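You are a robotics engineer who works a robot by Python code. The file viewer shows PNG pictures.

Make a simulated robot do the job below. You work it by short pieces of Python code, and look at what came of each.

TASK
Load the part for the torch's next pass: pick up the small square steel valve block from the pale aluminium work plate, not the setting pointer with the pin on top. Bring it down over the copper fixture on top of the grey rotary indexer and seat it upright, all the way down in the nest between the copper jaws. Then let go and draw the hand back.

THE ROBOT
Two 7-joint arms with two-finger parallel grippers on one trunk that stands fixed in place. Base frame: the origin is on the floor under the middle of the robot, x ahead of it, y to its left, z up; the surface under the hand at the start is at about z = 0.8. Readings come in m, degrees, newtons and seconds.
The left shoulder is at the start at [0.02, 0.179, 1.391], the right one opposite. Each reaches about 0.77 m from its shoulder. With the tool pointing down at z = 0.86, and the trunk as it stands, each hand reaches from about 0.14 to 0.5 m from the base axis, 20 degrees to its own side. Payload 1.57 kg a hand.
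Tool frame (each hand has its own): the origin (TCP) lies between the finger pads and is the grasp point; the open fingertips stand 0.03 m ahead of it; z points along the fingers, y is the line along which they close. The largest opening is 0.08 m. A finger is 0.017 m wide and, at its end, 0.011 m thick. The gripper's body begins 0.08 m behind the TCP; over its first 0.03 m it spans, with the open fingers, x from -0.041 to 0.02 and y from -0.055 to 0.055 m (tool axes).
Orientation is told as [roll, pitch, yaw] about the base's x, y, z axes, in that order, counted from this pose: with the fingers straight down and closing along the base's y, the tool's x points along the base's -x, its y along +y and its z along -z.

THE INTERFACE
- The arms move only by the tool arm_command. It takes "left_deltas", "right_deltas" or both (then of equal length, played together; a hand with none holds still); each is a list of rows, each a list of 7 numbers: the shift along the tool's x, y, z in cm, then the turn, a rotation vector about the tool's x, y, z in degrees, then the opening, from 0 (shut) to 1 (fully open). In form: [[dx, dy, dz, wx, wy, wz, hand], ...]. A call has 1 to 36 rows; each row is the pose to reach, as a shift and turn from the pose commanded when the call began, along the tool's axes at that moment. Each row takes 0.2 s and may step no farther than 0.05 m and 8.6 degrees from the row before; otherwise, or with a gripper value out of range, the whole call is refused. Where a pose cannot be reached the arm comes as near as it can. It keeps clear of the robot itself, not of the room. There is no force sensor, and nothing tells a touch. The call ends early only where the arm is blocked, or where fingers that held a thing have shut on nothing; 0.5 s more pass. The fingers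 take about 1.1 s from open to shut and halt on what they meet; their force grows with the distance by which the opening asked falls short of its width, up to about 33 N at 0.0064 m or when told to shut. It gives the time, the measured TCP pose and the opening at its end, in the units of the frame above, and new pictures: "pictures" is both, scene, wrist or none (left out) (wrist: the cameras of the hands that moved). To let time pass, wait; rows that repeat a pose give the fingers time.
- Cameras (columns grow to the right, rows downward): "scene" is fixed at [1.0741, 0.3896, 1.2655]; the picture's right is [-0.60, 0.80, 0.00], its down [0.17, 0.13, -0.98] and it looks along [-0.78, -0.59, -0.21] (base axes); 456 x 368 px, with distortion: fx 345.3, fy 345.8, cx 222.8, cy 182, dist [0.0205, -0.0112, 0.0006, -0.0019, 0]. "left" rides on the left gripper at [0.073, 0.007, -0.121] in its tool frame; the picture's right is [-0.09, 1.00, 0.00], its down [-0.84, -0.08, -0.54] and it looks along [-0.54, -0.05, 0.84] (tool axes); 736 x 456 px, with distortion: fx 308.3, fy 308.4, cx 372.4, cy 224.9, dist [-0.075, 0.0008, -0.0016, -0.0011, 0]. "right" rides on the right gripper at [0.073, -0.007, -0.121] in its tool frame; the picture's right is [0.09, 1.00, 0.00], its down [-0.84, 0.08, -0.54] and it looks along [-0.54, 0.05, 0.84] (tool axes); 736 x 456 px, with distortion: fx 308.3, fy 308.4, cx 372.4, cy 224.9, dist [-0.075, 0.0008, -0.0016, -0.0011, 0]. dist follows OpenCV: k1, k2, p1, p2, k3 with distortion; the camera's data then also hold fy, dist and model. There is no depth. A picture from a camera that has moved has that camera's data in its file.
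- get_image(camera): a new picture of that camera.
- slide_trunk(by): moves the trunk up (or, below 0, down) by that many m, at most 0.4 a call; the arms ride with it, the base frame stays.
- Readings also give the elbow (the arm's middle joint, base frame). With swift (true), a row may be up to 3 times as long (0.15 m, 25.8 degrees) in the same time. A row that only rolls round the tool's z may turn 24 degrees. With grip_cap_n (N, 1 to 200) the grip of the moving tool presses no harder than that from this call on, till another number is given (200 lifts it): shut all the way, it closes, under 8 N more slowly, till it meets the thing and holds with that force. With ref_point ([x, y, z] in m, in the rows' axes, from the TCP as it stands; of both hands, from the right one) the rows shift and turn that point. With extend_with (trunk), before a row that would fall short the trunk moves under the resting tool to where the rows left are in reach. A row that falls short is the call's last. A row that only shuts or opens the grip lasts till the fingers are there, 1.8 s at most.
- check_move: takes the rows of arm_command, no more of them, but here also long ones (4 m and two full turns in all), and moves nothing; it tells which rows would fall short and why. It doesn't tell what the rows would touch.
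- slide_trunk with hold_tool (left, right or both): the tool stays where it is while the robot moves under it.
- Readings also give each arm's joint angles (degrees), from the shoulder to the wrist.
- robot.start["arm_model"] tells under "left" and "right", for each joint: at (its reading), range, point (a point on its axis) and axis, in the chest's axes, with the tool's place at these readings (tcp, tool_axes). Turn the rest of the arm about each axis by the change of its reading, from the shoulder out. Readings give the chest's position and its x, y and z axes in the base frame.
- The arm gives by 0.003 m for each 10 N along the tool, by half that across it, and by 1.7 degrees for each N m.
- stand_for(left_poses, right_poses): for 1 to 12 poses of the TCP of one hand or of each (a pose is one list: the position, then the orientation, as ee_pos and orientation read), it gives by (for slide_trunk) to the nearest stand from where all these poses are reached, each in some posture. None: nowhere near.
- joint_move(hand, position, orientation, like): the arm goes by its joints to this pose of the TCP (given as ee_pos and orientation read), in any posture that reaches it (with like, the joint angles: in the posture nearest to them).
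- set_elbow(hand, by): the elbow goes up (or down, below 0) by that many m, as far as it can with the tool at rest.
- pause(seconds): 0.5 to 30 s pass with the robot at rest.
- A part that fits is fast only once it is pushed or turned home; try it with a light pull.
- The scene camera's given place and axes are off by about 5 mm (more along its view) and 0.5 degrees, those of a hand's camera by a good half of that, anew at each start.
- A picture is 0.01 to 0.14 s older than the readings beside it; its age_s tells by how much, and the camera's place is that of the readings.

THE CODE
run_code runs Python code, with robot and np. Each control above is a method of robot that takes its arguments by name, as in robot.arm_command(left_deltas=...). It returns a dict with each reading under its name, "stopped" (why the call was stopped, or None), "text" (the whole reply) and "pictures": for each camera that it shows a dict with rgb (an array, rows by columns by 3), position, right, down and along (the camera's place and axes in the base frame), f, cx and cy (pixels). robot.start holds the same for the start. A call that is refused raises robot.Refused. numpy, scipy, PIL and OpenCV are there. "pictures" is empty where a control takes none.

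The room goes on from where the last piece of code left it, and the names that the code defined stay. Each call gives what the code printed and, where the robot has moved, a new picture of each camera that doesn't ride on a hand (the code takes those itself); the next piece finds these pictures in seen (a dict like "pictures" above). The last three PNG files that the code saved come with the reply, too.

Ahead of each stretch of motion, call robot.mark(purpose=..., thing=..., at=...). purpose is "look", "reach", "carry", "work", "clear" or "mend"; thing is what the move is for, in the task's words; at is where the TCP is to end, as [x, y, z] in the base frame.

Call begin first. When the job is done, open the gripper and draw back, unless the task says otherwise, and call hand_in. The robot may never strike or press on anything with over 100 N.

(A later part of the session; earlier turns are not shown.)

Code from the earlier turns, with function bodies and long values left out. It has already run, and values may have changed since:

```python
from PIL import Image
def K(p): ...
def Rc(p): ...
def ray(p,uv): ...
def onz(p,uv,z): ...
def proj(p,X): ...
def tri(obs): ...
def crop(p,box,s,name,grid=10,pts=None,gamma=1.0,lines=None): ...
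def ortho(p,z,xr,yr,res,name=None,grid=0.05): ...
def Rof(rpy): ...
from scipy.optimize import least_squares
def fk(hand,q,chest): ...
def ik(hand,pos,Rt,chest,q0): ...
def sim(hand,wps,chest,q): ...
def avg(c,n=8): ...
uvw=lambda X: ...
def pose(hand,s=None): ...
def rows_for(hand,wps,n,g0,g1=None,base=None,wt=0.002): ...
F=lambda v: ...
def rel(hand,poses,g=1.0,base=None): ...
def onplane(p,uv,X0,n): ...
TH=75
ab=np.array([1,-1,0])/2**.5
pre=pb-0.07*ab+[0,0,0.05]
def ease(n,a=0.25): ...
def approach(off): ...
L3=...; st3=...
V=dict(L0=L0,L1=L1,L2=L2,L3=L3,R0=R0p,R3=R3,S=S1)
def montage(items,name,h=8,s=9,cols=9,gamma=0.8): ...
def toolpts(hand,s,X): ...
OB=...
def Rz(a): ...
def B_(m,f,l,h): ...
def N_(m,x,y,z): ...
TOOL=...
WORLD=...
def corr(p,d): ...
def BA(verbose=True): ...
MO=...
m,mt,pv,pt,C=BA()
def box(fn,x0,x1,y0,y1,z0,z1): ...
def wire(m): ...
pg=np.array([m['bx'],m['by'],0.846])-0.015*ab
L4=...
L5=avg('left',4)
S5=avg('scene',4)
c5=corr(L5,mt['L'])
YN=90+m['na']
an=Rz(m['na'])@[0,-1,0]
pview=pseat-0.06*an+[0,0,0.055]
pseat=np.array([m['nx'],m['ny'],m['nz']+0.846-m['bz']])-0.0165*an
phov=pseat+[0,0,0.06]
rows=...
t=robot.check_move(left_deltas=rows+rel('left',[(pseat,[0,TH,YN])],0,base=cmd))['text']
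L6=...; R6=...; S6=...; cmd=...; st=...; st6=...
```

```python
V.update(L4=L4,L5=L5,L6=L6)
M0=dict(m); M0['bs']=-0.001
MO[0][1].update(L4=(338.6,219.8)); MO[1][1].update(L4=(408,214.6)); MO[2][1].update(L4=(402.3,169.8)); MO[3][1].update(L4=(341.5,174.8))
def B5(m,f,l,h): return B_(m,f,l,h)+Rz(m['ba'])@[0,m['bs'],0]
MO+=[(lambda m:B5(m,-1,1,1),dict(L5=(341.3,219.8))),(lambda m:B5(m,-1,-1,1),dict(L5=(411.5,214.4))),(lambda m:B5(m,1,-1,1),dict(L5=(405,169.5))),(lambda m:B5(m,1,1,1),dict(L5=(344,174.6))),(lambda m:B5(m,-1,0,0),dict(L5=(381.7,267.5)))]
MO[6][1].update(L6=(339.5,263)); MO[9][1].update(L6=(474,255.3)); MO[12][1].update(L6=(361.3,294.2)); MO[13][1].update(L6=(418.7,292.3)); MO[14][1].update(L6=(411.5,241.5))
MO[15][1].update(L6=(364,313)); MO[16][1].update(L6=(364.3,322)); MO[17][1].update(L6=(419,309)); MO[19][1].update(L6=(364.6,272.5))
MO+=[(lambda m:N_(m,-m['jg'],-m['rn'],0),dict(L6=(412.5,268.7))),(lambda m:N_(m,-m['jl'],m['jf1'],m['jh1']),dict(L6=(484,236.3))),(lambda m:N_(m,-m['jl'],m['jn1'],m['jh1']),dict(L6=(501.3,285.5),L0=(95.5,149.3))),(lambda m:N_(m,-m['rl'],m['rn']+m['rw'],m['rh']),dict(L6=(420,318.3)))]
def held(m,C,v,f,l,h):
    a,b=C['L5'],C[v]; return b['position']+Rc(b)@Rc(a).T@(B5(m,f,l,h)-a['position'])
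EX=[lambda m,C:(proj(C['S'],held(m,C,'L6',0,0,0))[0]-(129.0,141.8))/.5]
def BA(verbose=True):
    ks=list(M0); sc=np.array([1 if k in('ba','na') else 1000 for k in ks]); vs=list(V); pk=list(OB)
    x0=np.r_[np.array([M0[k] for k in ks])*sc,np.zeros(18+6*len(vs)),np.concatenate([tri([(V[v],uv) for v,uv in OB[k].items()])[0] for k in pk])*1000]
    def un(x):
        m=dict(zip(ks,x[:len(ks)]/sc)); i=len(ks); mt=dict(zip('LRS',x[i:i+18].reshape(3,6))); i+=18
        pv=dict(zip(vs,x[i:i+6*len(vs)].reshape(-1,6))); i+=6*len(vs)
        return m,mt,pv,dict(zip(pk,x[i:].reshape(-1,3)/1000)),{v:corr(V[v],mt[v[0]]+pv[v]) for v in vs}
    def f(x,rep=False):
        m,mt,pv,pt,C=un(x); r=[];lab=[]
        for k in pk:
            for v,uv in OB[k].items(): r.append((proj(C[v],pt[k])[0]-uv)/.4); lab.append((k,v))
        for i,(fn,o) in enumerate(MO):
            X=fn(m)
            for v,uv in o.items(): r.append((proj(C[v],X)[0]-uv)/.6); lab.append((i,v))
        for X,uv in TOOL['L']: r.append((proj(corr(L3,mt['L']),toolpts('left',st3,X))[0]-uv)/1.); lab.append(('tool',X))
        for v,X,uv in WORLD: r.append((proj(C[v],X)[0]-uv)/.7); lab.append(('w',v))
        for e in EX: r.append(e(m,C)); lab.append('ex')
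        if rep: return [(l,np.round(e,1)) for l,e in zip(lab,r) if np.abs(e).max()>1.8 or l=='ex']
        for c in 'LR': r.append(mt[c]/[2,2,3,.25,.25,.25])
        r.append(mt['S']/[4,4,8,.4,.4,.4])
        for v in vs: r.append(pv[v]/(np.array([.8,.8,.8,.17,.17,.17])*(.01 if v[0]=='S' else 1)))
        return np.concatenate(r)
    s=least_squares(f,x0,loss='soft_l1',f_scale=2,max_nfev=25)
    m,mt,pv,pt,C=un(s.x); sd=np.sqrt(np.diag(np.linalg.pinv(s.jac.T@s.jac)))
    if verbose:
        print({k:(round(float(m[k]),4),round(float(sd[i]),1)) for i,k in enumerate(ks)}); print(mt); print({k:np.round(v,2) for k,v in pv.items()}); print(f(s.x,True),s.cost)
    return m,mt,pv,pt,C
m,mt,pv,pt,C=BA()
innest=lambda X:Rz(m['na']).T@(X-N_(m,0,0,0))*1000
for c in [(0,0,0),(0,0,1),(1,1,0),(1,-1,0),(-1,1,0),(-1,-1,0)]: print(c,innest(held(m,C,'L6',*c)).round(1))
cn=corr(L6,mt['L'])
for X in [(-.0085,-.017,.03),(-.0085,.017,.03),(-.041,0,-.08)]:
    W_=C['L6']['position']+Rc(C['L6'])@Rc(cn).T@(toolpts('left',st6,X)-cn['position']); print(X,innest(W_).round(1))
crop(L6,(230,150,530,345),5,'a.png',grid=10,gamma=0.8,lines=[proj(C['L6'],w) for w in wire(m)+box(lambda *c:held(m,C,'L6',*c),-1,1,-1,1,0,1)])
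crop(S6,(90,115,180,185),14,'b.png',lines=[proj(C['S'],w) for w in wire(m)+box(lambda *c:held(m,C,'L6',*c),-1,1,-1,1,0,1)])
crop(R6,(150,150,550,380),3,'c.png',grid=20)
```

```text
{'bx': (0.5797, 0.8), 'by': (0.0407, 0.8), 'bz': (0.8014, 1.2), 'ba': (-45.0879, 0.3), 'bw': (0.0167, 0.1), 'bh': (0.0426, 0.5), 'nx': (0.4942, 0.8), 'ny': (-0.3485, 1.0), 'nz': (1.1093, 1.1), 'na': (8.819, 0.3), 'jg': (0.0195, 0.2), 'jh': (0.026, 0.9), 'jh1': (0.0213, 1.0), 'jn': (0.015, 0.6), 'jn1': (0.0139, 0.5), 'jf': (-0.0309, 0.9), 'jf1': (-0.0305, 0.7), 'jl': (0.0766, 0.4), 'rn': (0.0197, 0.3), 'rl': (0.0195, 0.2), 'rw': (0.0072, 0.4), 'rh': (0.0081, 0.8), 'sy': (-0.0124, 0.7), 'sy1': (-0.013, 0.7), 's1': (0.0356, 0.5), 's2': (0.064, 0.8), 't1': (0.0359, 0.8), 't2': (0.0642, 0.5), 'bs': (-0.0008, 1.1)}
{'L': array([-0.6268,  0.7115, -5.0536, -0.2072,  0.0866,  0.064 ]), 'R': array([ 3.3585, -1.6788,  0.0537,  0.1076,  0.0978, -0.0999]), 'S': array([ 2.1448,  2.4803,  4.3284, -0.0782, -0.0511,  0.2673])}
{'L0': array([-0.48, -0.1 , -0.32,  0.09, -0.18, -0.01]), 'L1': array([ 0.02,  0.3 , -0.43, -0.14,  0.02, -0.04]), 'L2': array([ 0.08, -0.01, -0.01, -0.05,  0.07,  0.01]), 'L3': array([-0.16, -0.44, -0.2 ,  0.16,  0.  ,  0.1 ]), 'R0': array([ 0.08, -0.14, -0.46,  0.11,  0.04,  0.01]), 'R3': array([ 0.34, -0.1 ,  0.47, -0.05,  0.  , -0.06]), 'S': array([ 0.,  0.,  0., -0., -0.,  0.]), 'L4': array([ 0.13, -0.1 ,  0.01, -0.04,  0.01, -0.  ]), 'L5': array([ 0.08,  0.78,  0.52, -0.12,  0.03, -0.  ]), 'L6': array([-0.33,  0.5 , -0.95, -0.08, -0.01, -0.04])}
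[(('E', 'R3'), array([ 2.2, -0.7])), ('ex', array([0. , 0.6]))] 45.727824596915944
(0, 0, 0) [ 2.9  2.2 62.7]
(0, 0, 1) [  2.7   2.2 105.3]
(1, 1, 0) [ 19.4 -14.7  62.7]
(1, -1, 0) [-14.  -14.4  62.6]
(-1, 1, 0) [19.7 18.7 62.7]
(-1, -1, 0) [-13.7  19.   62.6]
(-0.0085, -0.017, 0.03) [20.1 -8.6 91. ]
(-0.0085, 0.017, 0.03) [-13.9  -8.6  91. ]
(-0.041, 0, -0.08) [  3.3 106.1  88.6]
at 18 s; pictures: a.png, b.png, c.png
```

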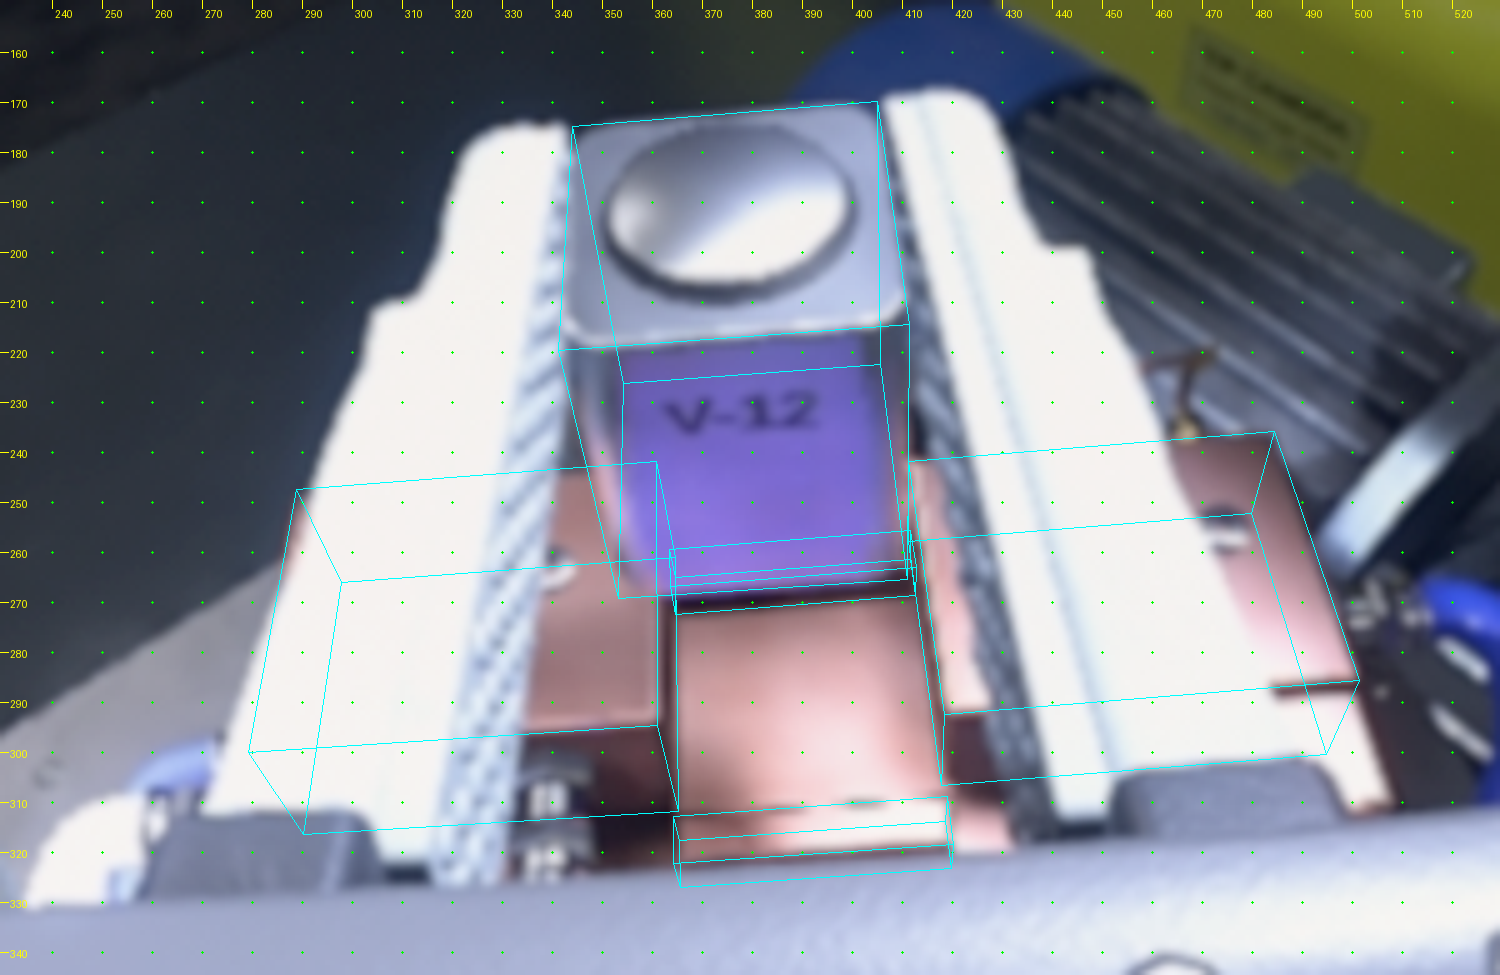

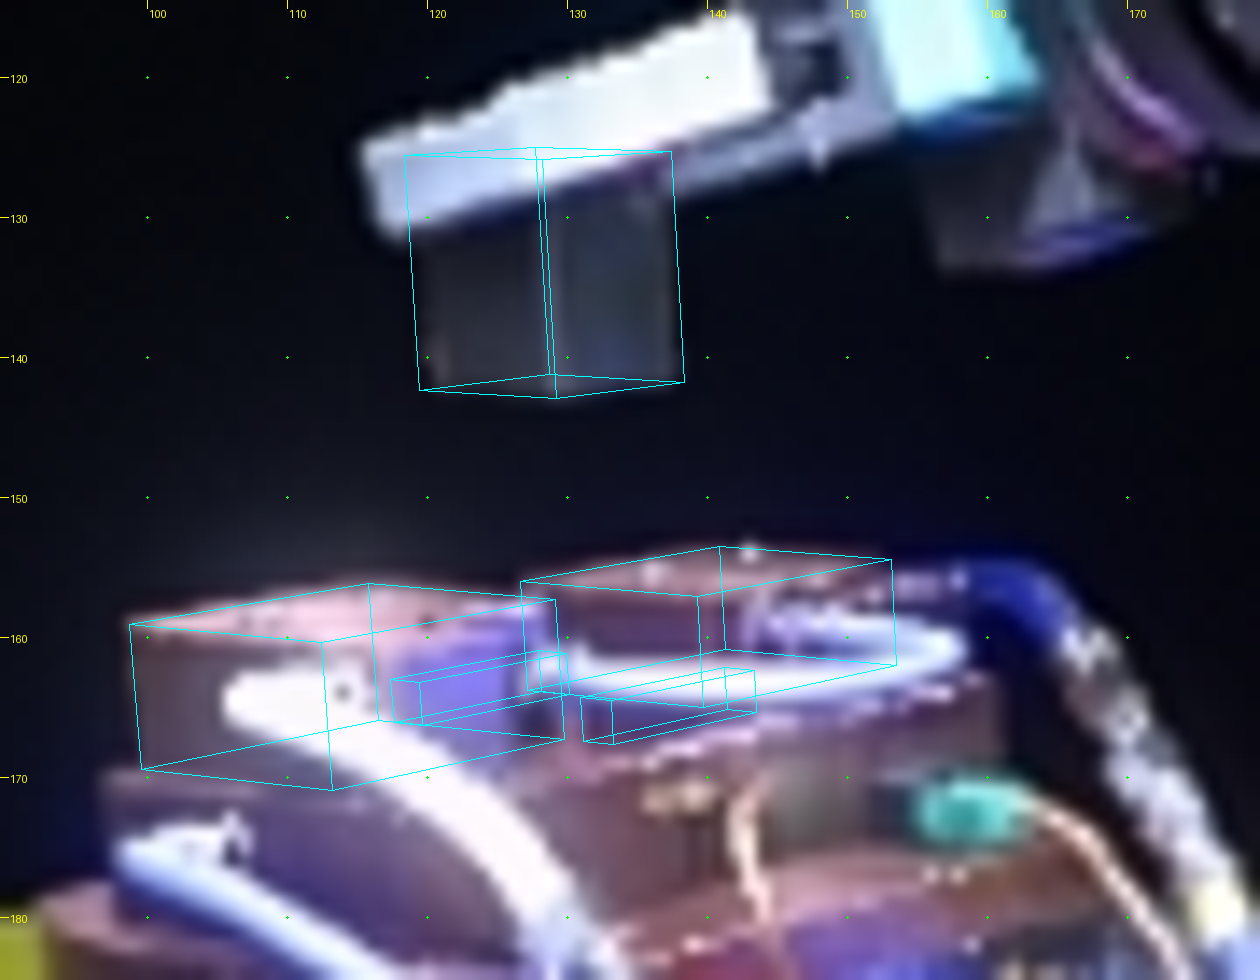

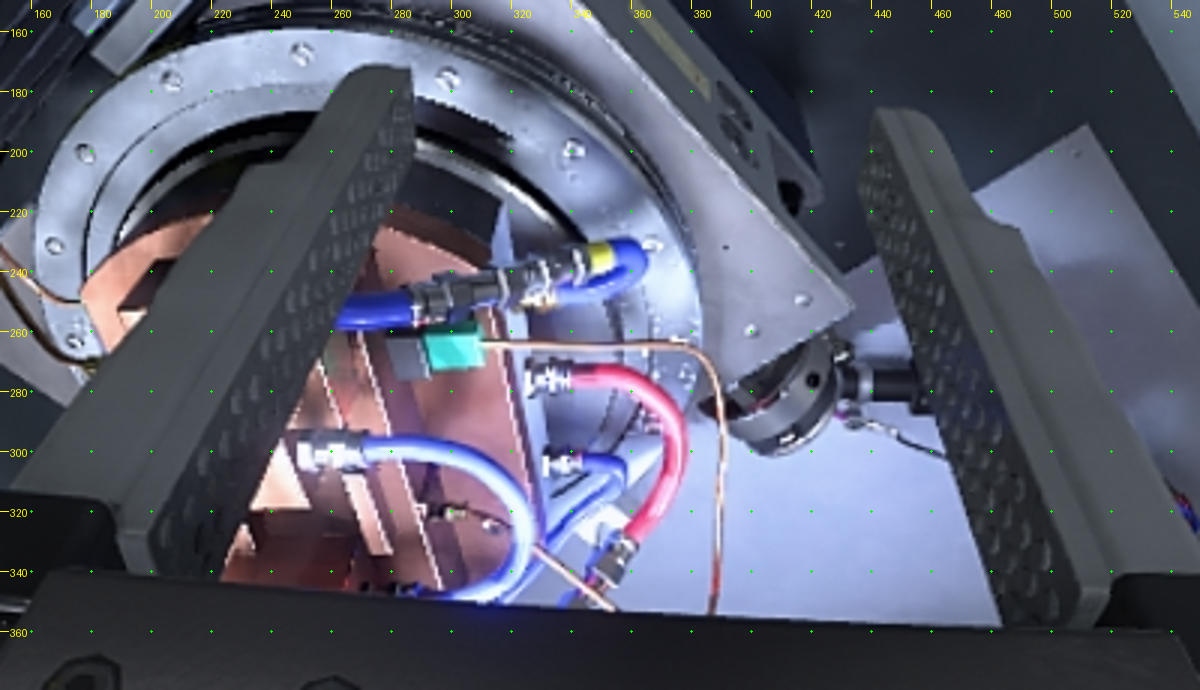

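```python
p7=cmd[0]+Rz(m['na'])@np.array([-2.8,-2.2,-32])/1000
rows=rows_for('left',[(p7,[0,TH,YN+0.3])],5,0,base=cmd)
robot.mark(purpose='carry',thing='steel valve block',at=F(p7))
st=robot.arm_command(left_deltas=rows); print(st['text']); cmd=(p7.copy(),Rof([0,TH,YN+0.3])); print(p7)
L7=avg('left',4); S7=avg('scene',4); R7=avg('right',4); st7=st
C['L7']=corr(L7,mt['L']+pv['L6']*.5); C['R7']=corr(R7,mt['R'])
print(innest(held(m,C,'L7',0,0,0)))
wb=box(lambda *c:held(m,C,'L7',*c),-1,1,-1,1,0,1)
crop(L7,(230,150,530,345),5,'a.png',grid=10,gamma=0.8)
crop(L7,(230,150,530,345),5,'b.png',grid=10,gamma=0.8,lines=[proj(C['L7'],w) for w in wire(m)+wb])
i1=crop(S7,(100,125,160,180),12,'c.png',lines=[proj(C['S'],w) for w in wb])
i2=crop(R7,(210,280,290,360),8,'c.png',gamma=0.7,lines=[proj(C['R7'],w) for w in wb])
im=Image.new('RGB',(1360,660)); im.paste(i1,(0,0)); im.paste(i2,(720,0)); im.save('c.png')
```

```text
time_s: 18.9
left_ee_pos: [0.4921, -0.3339, 1.1808]
left_orientation: [-0.5, 74.9, 98.1]
left_width: 0.0336
left_joint angles: [103.6, -16.3, -114.1, 44.0, 13.5, 26.3, -79.7]
left_elbow: [0.286, 0.0733, 1.2646]
right_ee_pos: [0.3155, -0.2482, 1.1987]
right_orientation: [0.0, 0.0, 0.0]
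right_width: 0.0798
right_joint angles: [-14.9, 127.9, 35.5, 111.9, -50.3, 89.6, -141.3]
right_elbow: [0.0918, -0.4008, 1.3899]
left joints allow a turn about the tool's z of: [120.0, -270.0]
trunk travel left (down, up): [-0.265, 0.305]
chest position: [0.0002, -0.0006, 1.2123]
chest axes: [[1.0, 0.0, -0.0002], [0.0, 1.0, 0.0002], [0.0002, -0.0002, 1.0]]
[ 0.49   -0.3337  1.1831]
[-0.1006 -0.6946 29.3464]
at 19 s; pictures: scene, a.png, b.png, c.png
```

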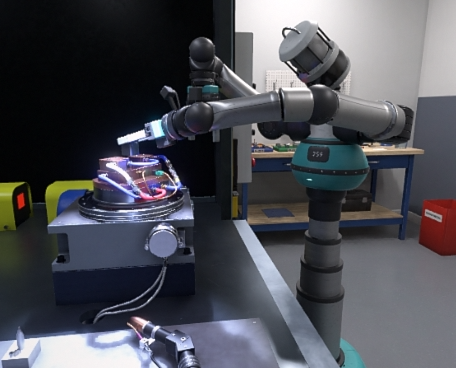

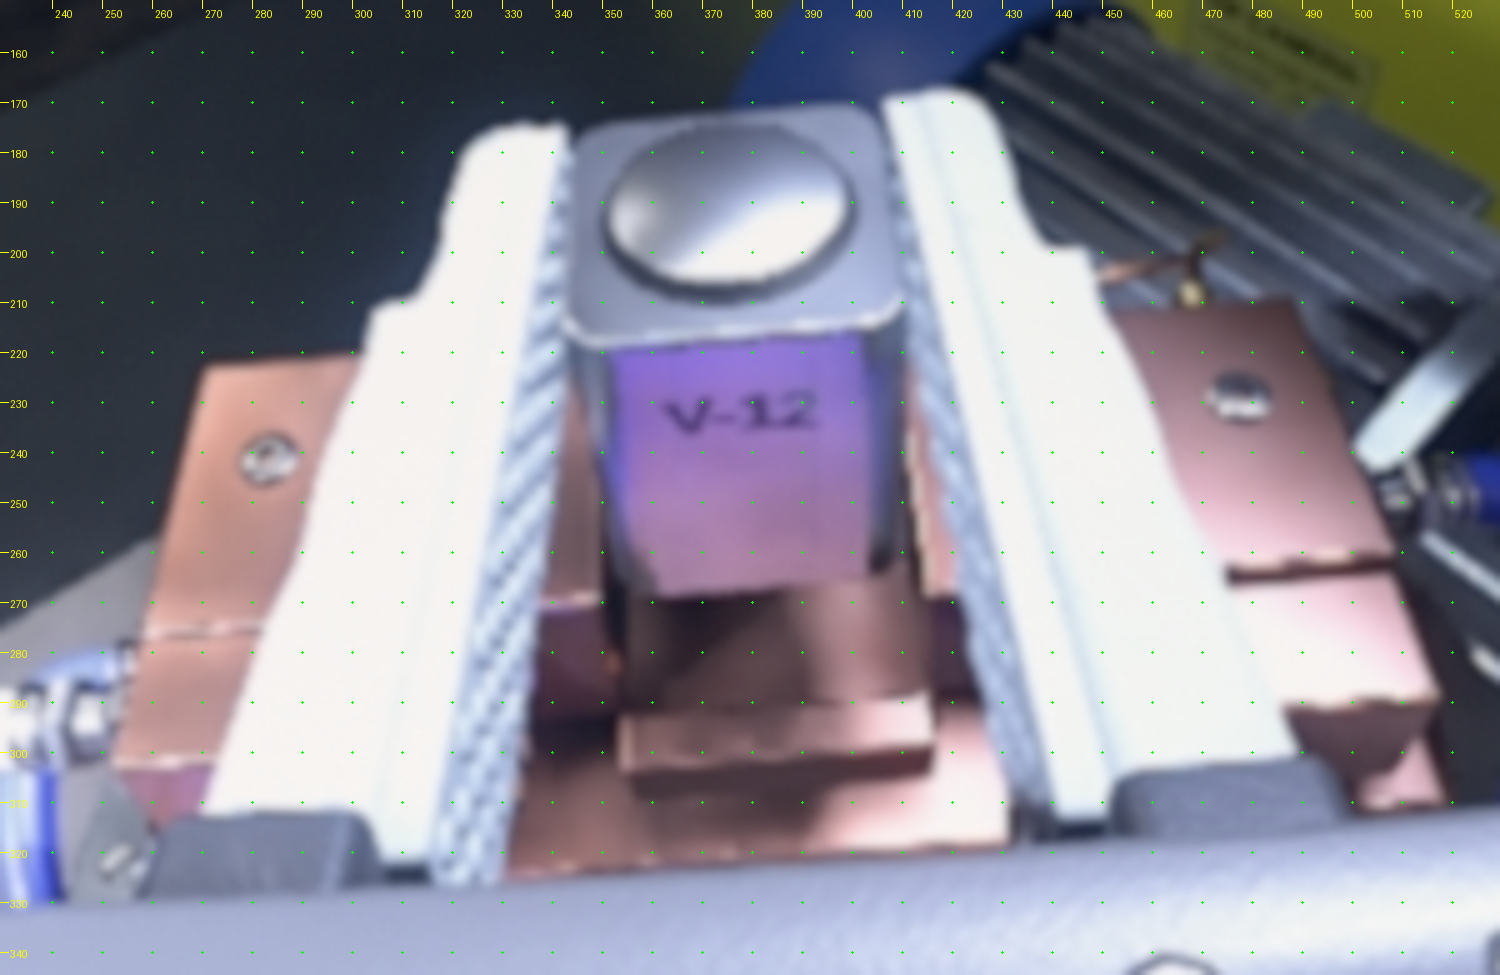

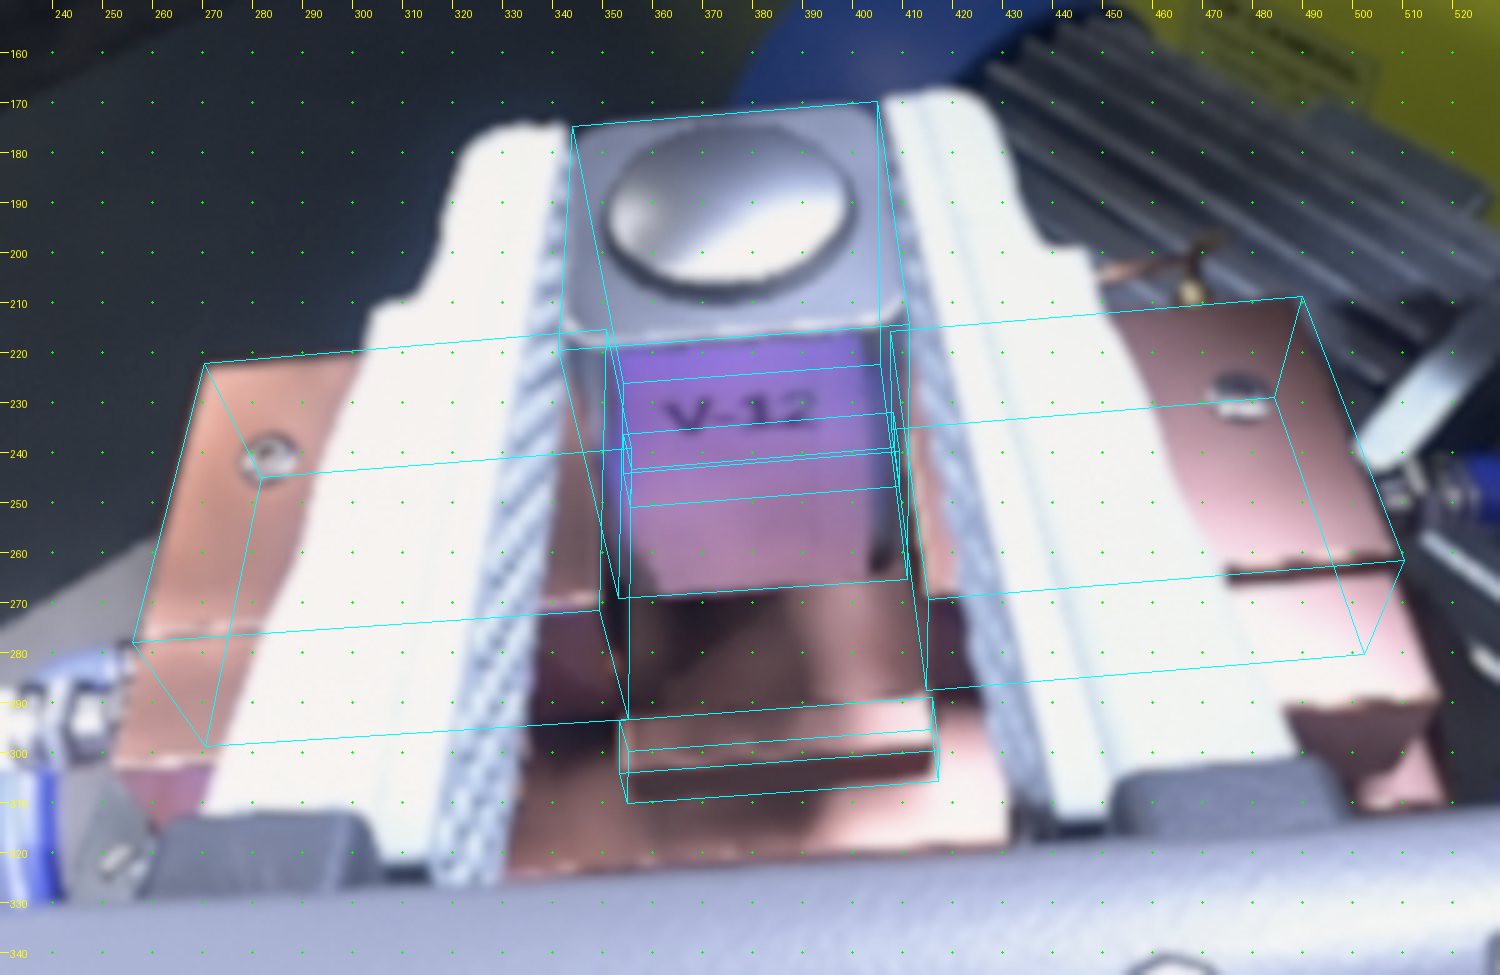

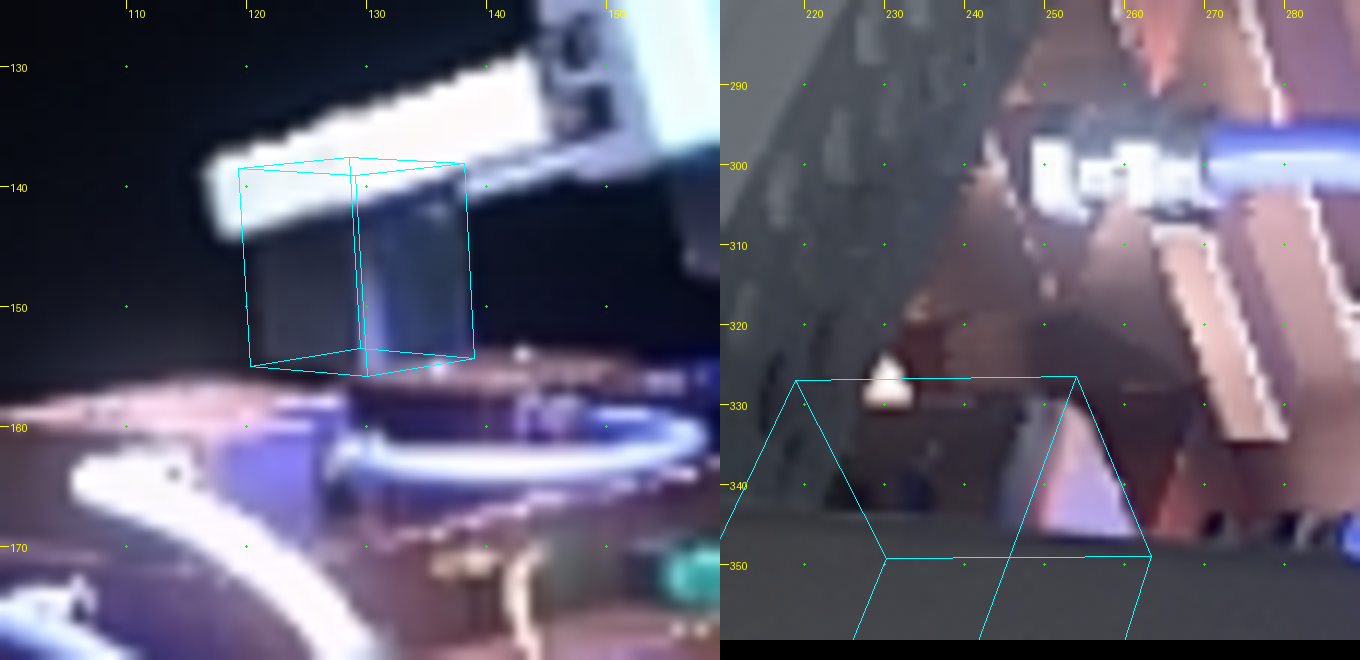

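```python
p8=cmd[0]+np.array([0,0,-0.0318])
rows=rows_for('left',[(p8,[0,TH,YN+0.3])],8,0,base=cmd)
robot.mark(purpose='carry',thing='steel valve block',at=F(p8))
st=robot.arm_command(left_deltas=rows); print(st['text']); cmd=(p8.copy(),cmd[1]); print(p8)
L8=avg('left',4); S8=avg('scene',4); R8=avg('right',4); st8=st
C['L8']=corr(L8,mt['L']+pv['L6']*.5); C['R8']=corr(R8,mt['R'])
print(innest(held(m,C,'L8',0,0,0)))
wb=box(lambda *c:held(m,C,'L8',*c),-1,1,-1,1,0,1)
crop(L8,(230,150,530,345),5,'a.png',grid=10,gamma=0.8)
crop(L8,(230,150,530,345),5,'b.png',grid=10,gamma=0.8,lines=[proj(C['L8'],w) for w in wire(m)+wb])
i1=crop(S8,(100,125,180,180),12,'c.png')
i2=crop(R8,(210,280,290,360),8,'c.png',gamma=0.7)
im=Image.new('RGB',(1600,660)); im.paste(i1,(0,0)); im.paste(i2,(960,0)); im.save('c.png')
```

```text
time_s: 21.0
left_ee_pos: [0.4902, -0.334, 1.1526]
left_orientation: [-0.3, 75.1, 98.4]
left_width: 0.0336
left_joint angles: [99.3, -15.7, -112.7, 45.3, 12.1, 24.3, -83.3]
left_elbow: [0.2904, 0.0737, 1.2427]
right_ee_pos: [0.3155, -0.2482, 1.1987]
right_orientation: [0.0, 0.0, 0.0]
right_width: 0.0798
right_joint angles: [-14.9, 128.0, 35.5, 111.9, -50.3, 89.6, -141.3]
right_elbow: [0.0918, -0.4008, 1.3899]
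left joints allow a turn about the tool's z of: [120.0, -280.0]
trunk travel left (down, up): [-0.265, 0.305]
chest position: [0.0002, -0.0005, 1.2123]
chest axes: [[1.0, 0.0, -0.0002], [0.0, 1.0, 0.0001], [0.0002, -0.0001, 1.0]]
[ 0.49   -0.3337  1.1513]
[-2.6424 -0.6236 -1.3447]
at 21 s; pictures: scene, a.png, b.png, c.png
```

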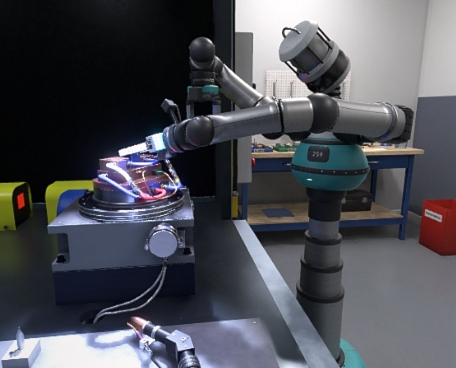

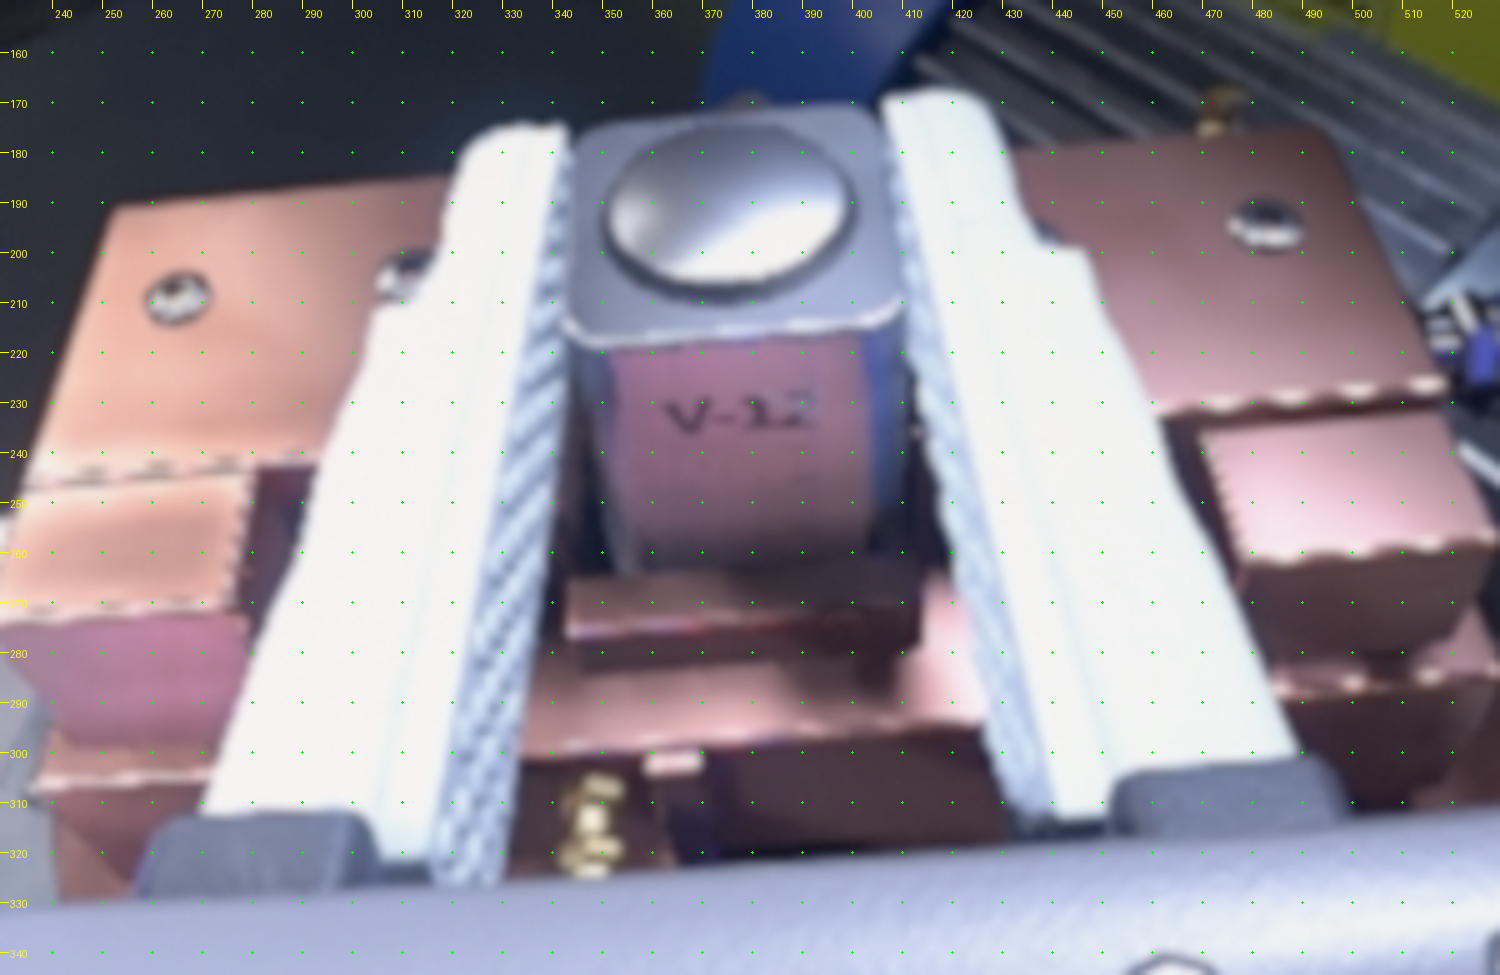

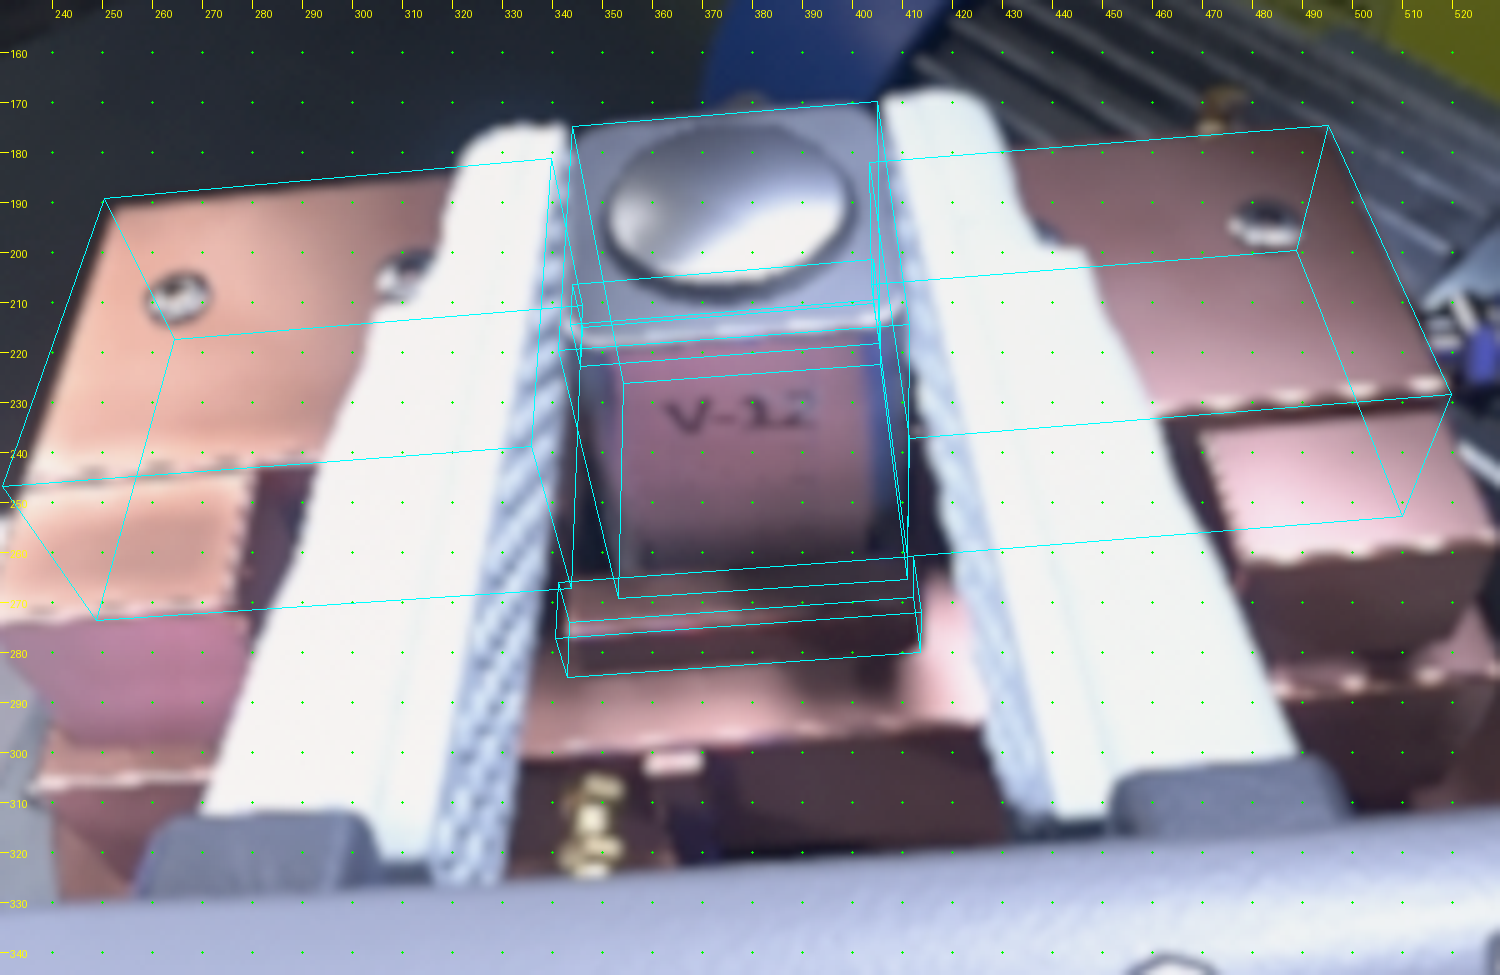

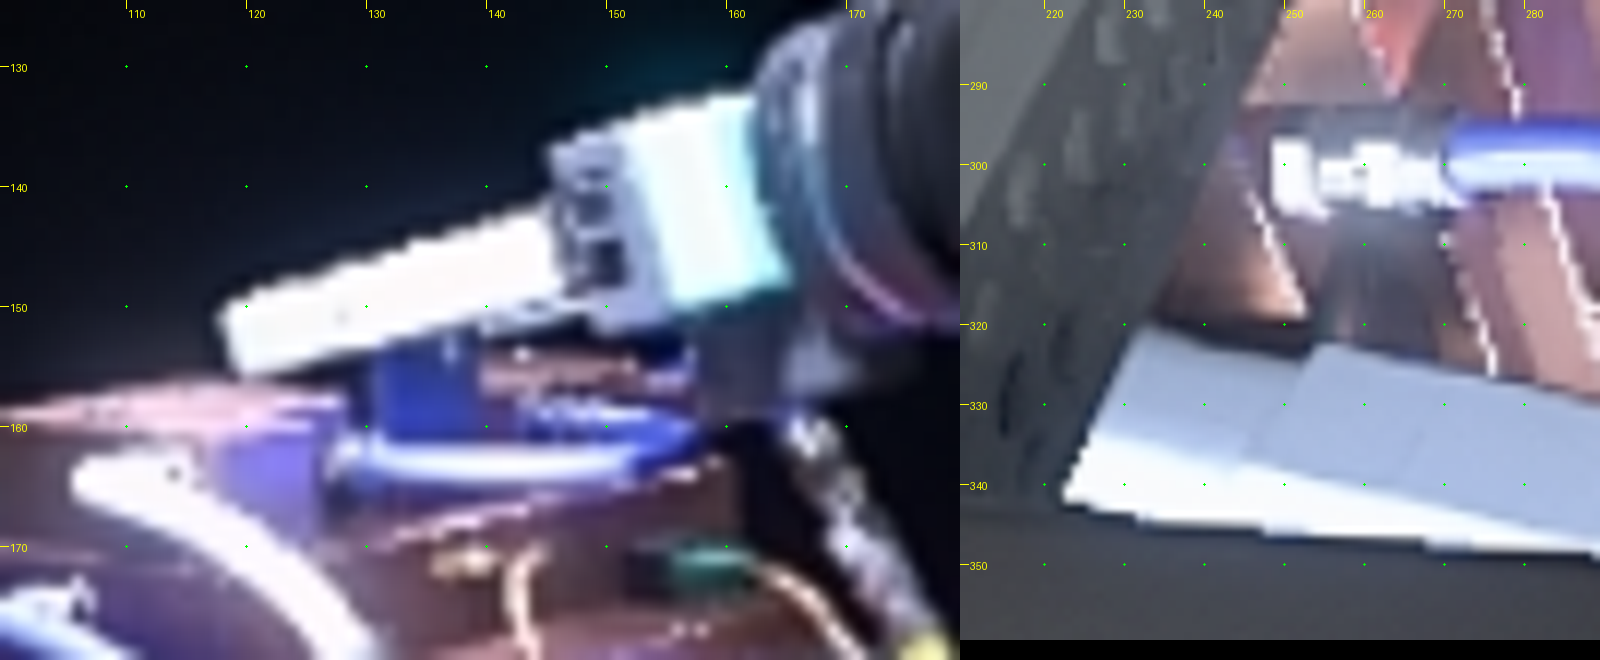

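```python
an=Rz(m['na'])@[0,-1,0]
pend=cmd[0]-0.15*an+[0,0,0.08]
rr=rows_for('left',[(cmd[0]-0.02*an+[0,0,0.028],[0,TH,YN+0.3]),(pend,[0,TH,YN+0.3])],10,0.56,base=cmd)
for i,r in enumerate(rr): r[6]=float(np.interp(i,[2,8],[0.56,1.0]))
rows=[[0,0,0,0,0,0,0.56]]+rr
t=robot.check_move(left_deltas=rows)['text']; print(t)
if t.startswith('every'):
    robot.mark(purpose='clear',thing='steel valve block',at=F(pend))
    st=robot.arm_command(left_deltas=rows); print(st['text'])
    L9=avg('left',4); S9=avg('scene',4); R9=avg('right',4)
    C['L9']=corr(L9,mt['L'])
    wb=box(lambda x,y,z:N_(m,x,y,z),-.0167,.0167,-.0167,.0167,0,m['bh'])
    crop(L9,(290,130,460,250),8,'a.png',grid=10,gamma=0.9)
    crop(L9,(290,130,460,250),8,'b.png',grid=10,gamma=0.9,lines=[proj(C['L9'],w) for w in wire(m)+wb])
    crop(S9,(90,135,170,185),14,'c.png',lines=[proj(C['S'],wb[1])])
```

```text
every row is in reach
time_s: 23.9
left_ee_pos: [0.4653, -0.1866, 1.2305]
left_orientation: [-0.5, 75.1, 98.6]
left_width: 0.08
left_joint angles: [115.7, 16.2, -112.6, 84.9, 13.5, 19.5, -81.8]
left_elbow: [0.2853, 0.235, 1.3266]
right_ee_pos: [0.3154, -0.2481, 1.1988]
right_orientation: [0.0, 0.0, 0.0]
right_width: 0.0798
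right_joint angles: [-14.9, 128.0, 35.6, 111.8, -50.2, 89.7, -141.3]
right_elbow: [0.0918, -0.4008, 1.3899]
left joints allow a turn about the tool's z of: [150.0, -290.0]
trunk travel left (down, up): [-0.265, 0.305]
chest position: [-0.0, -0.0004, 1.2116]
chest axes: [[1.0, 0.0, 0.0], [0.0, 1.0, 0.0], [0.0, 0.0, 1.0]]
at 24 s; pictures: scene, a.png, b.png, c.png
```

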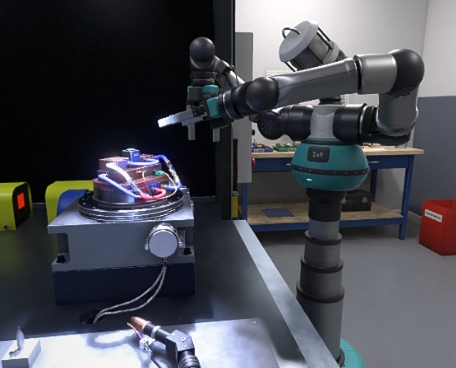

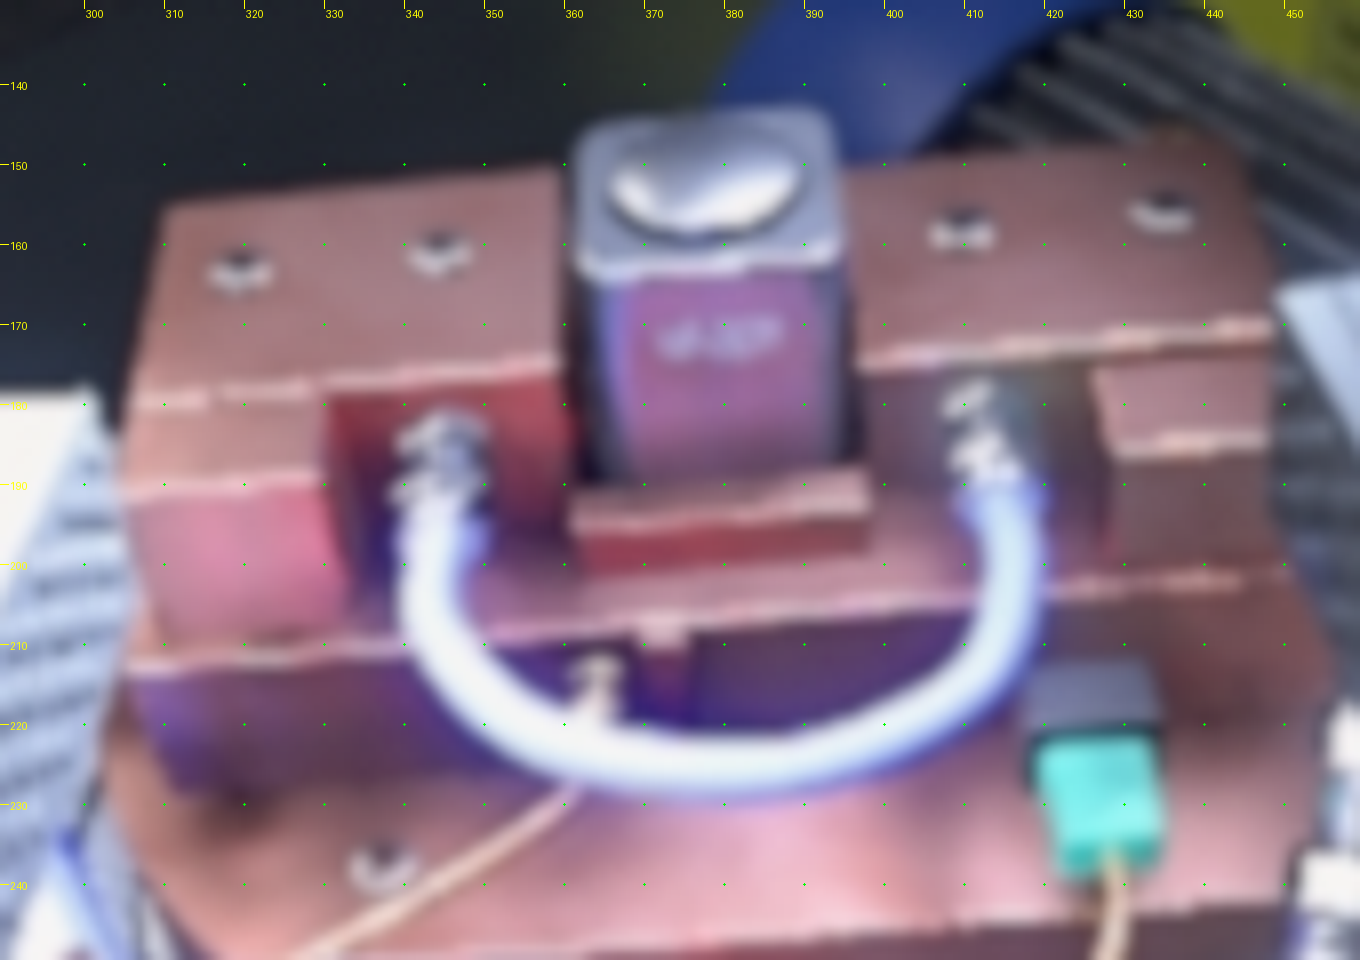

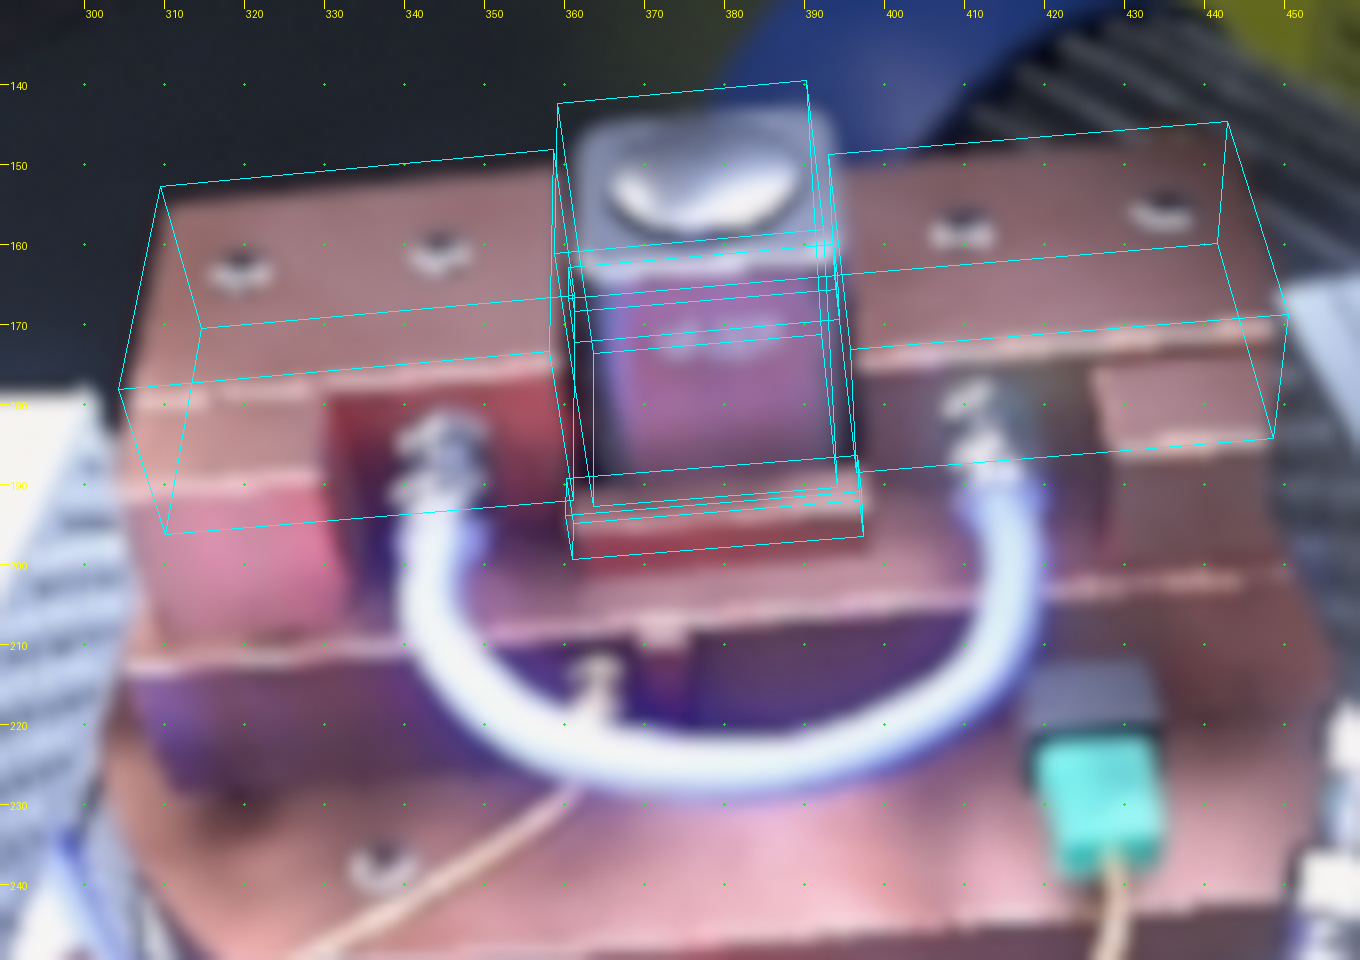

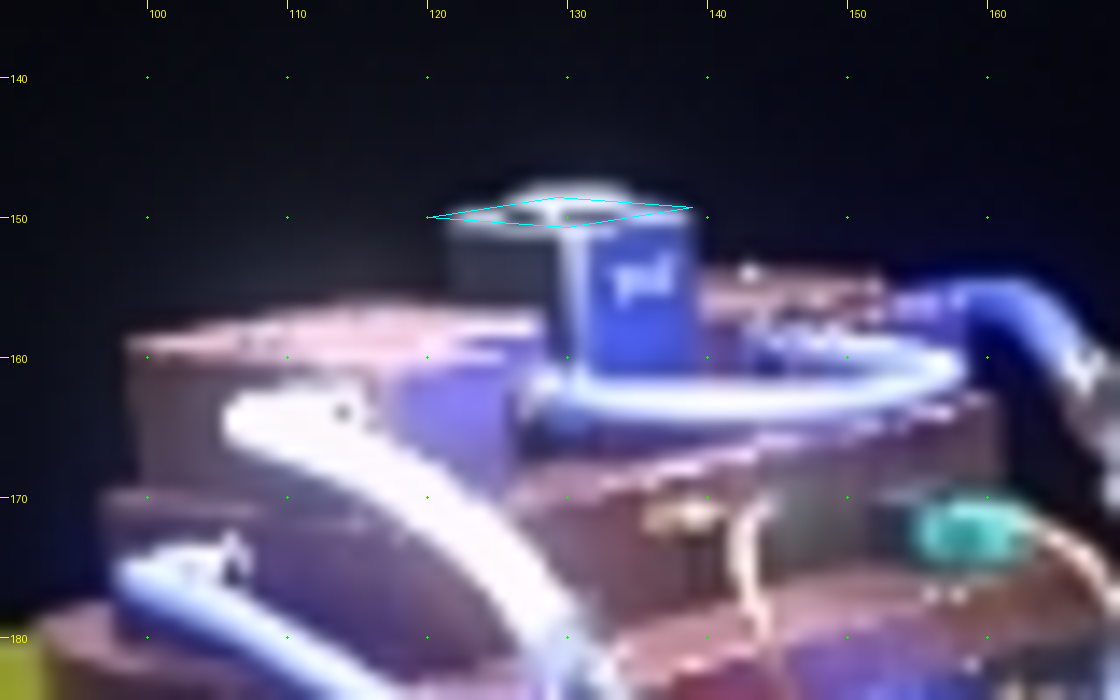

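Request:
hand_in()

```text
Handed in.
```

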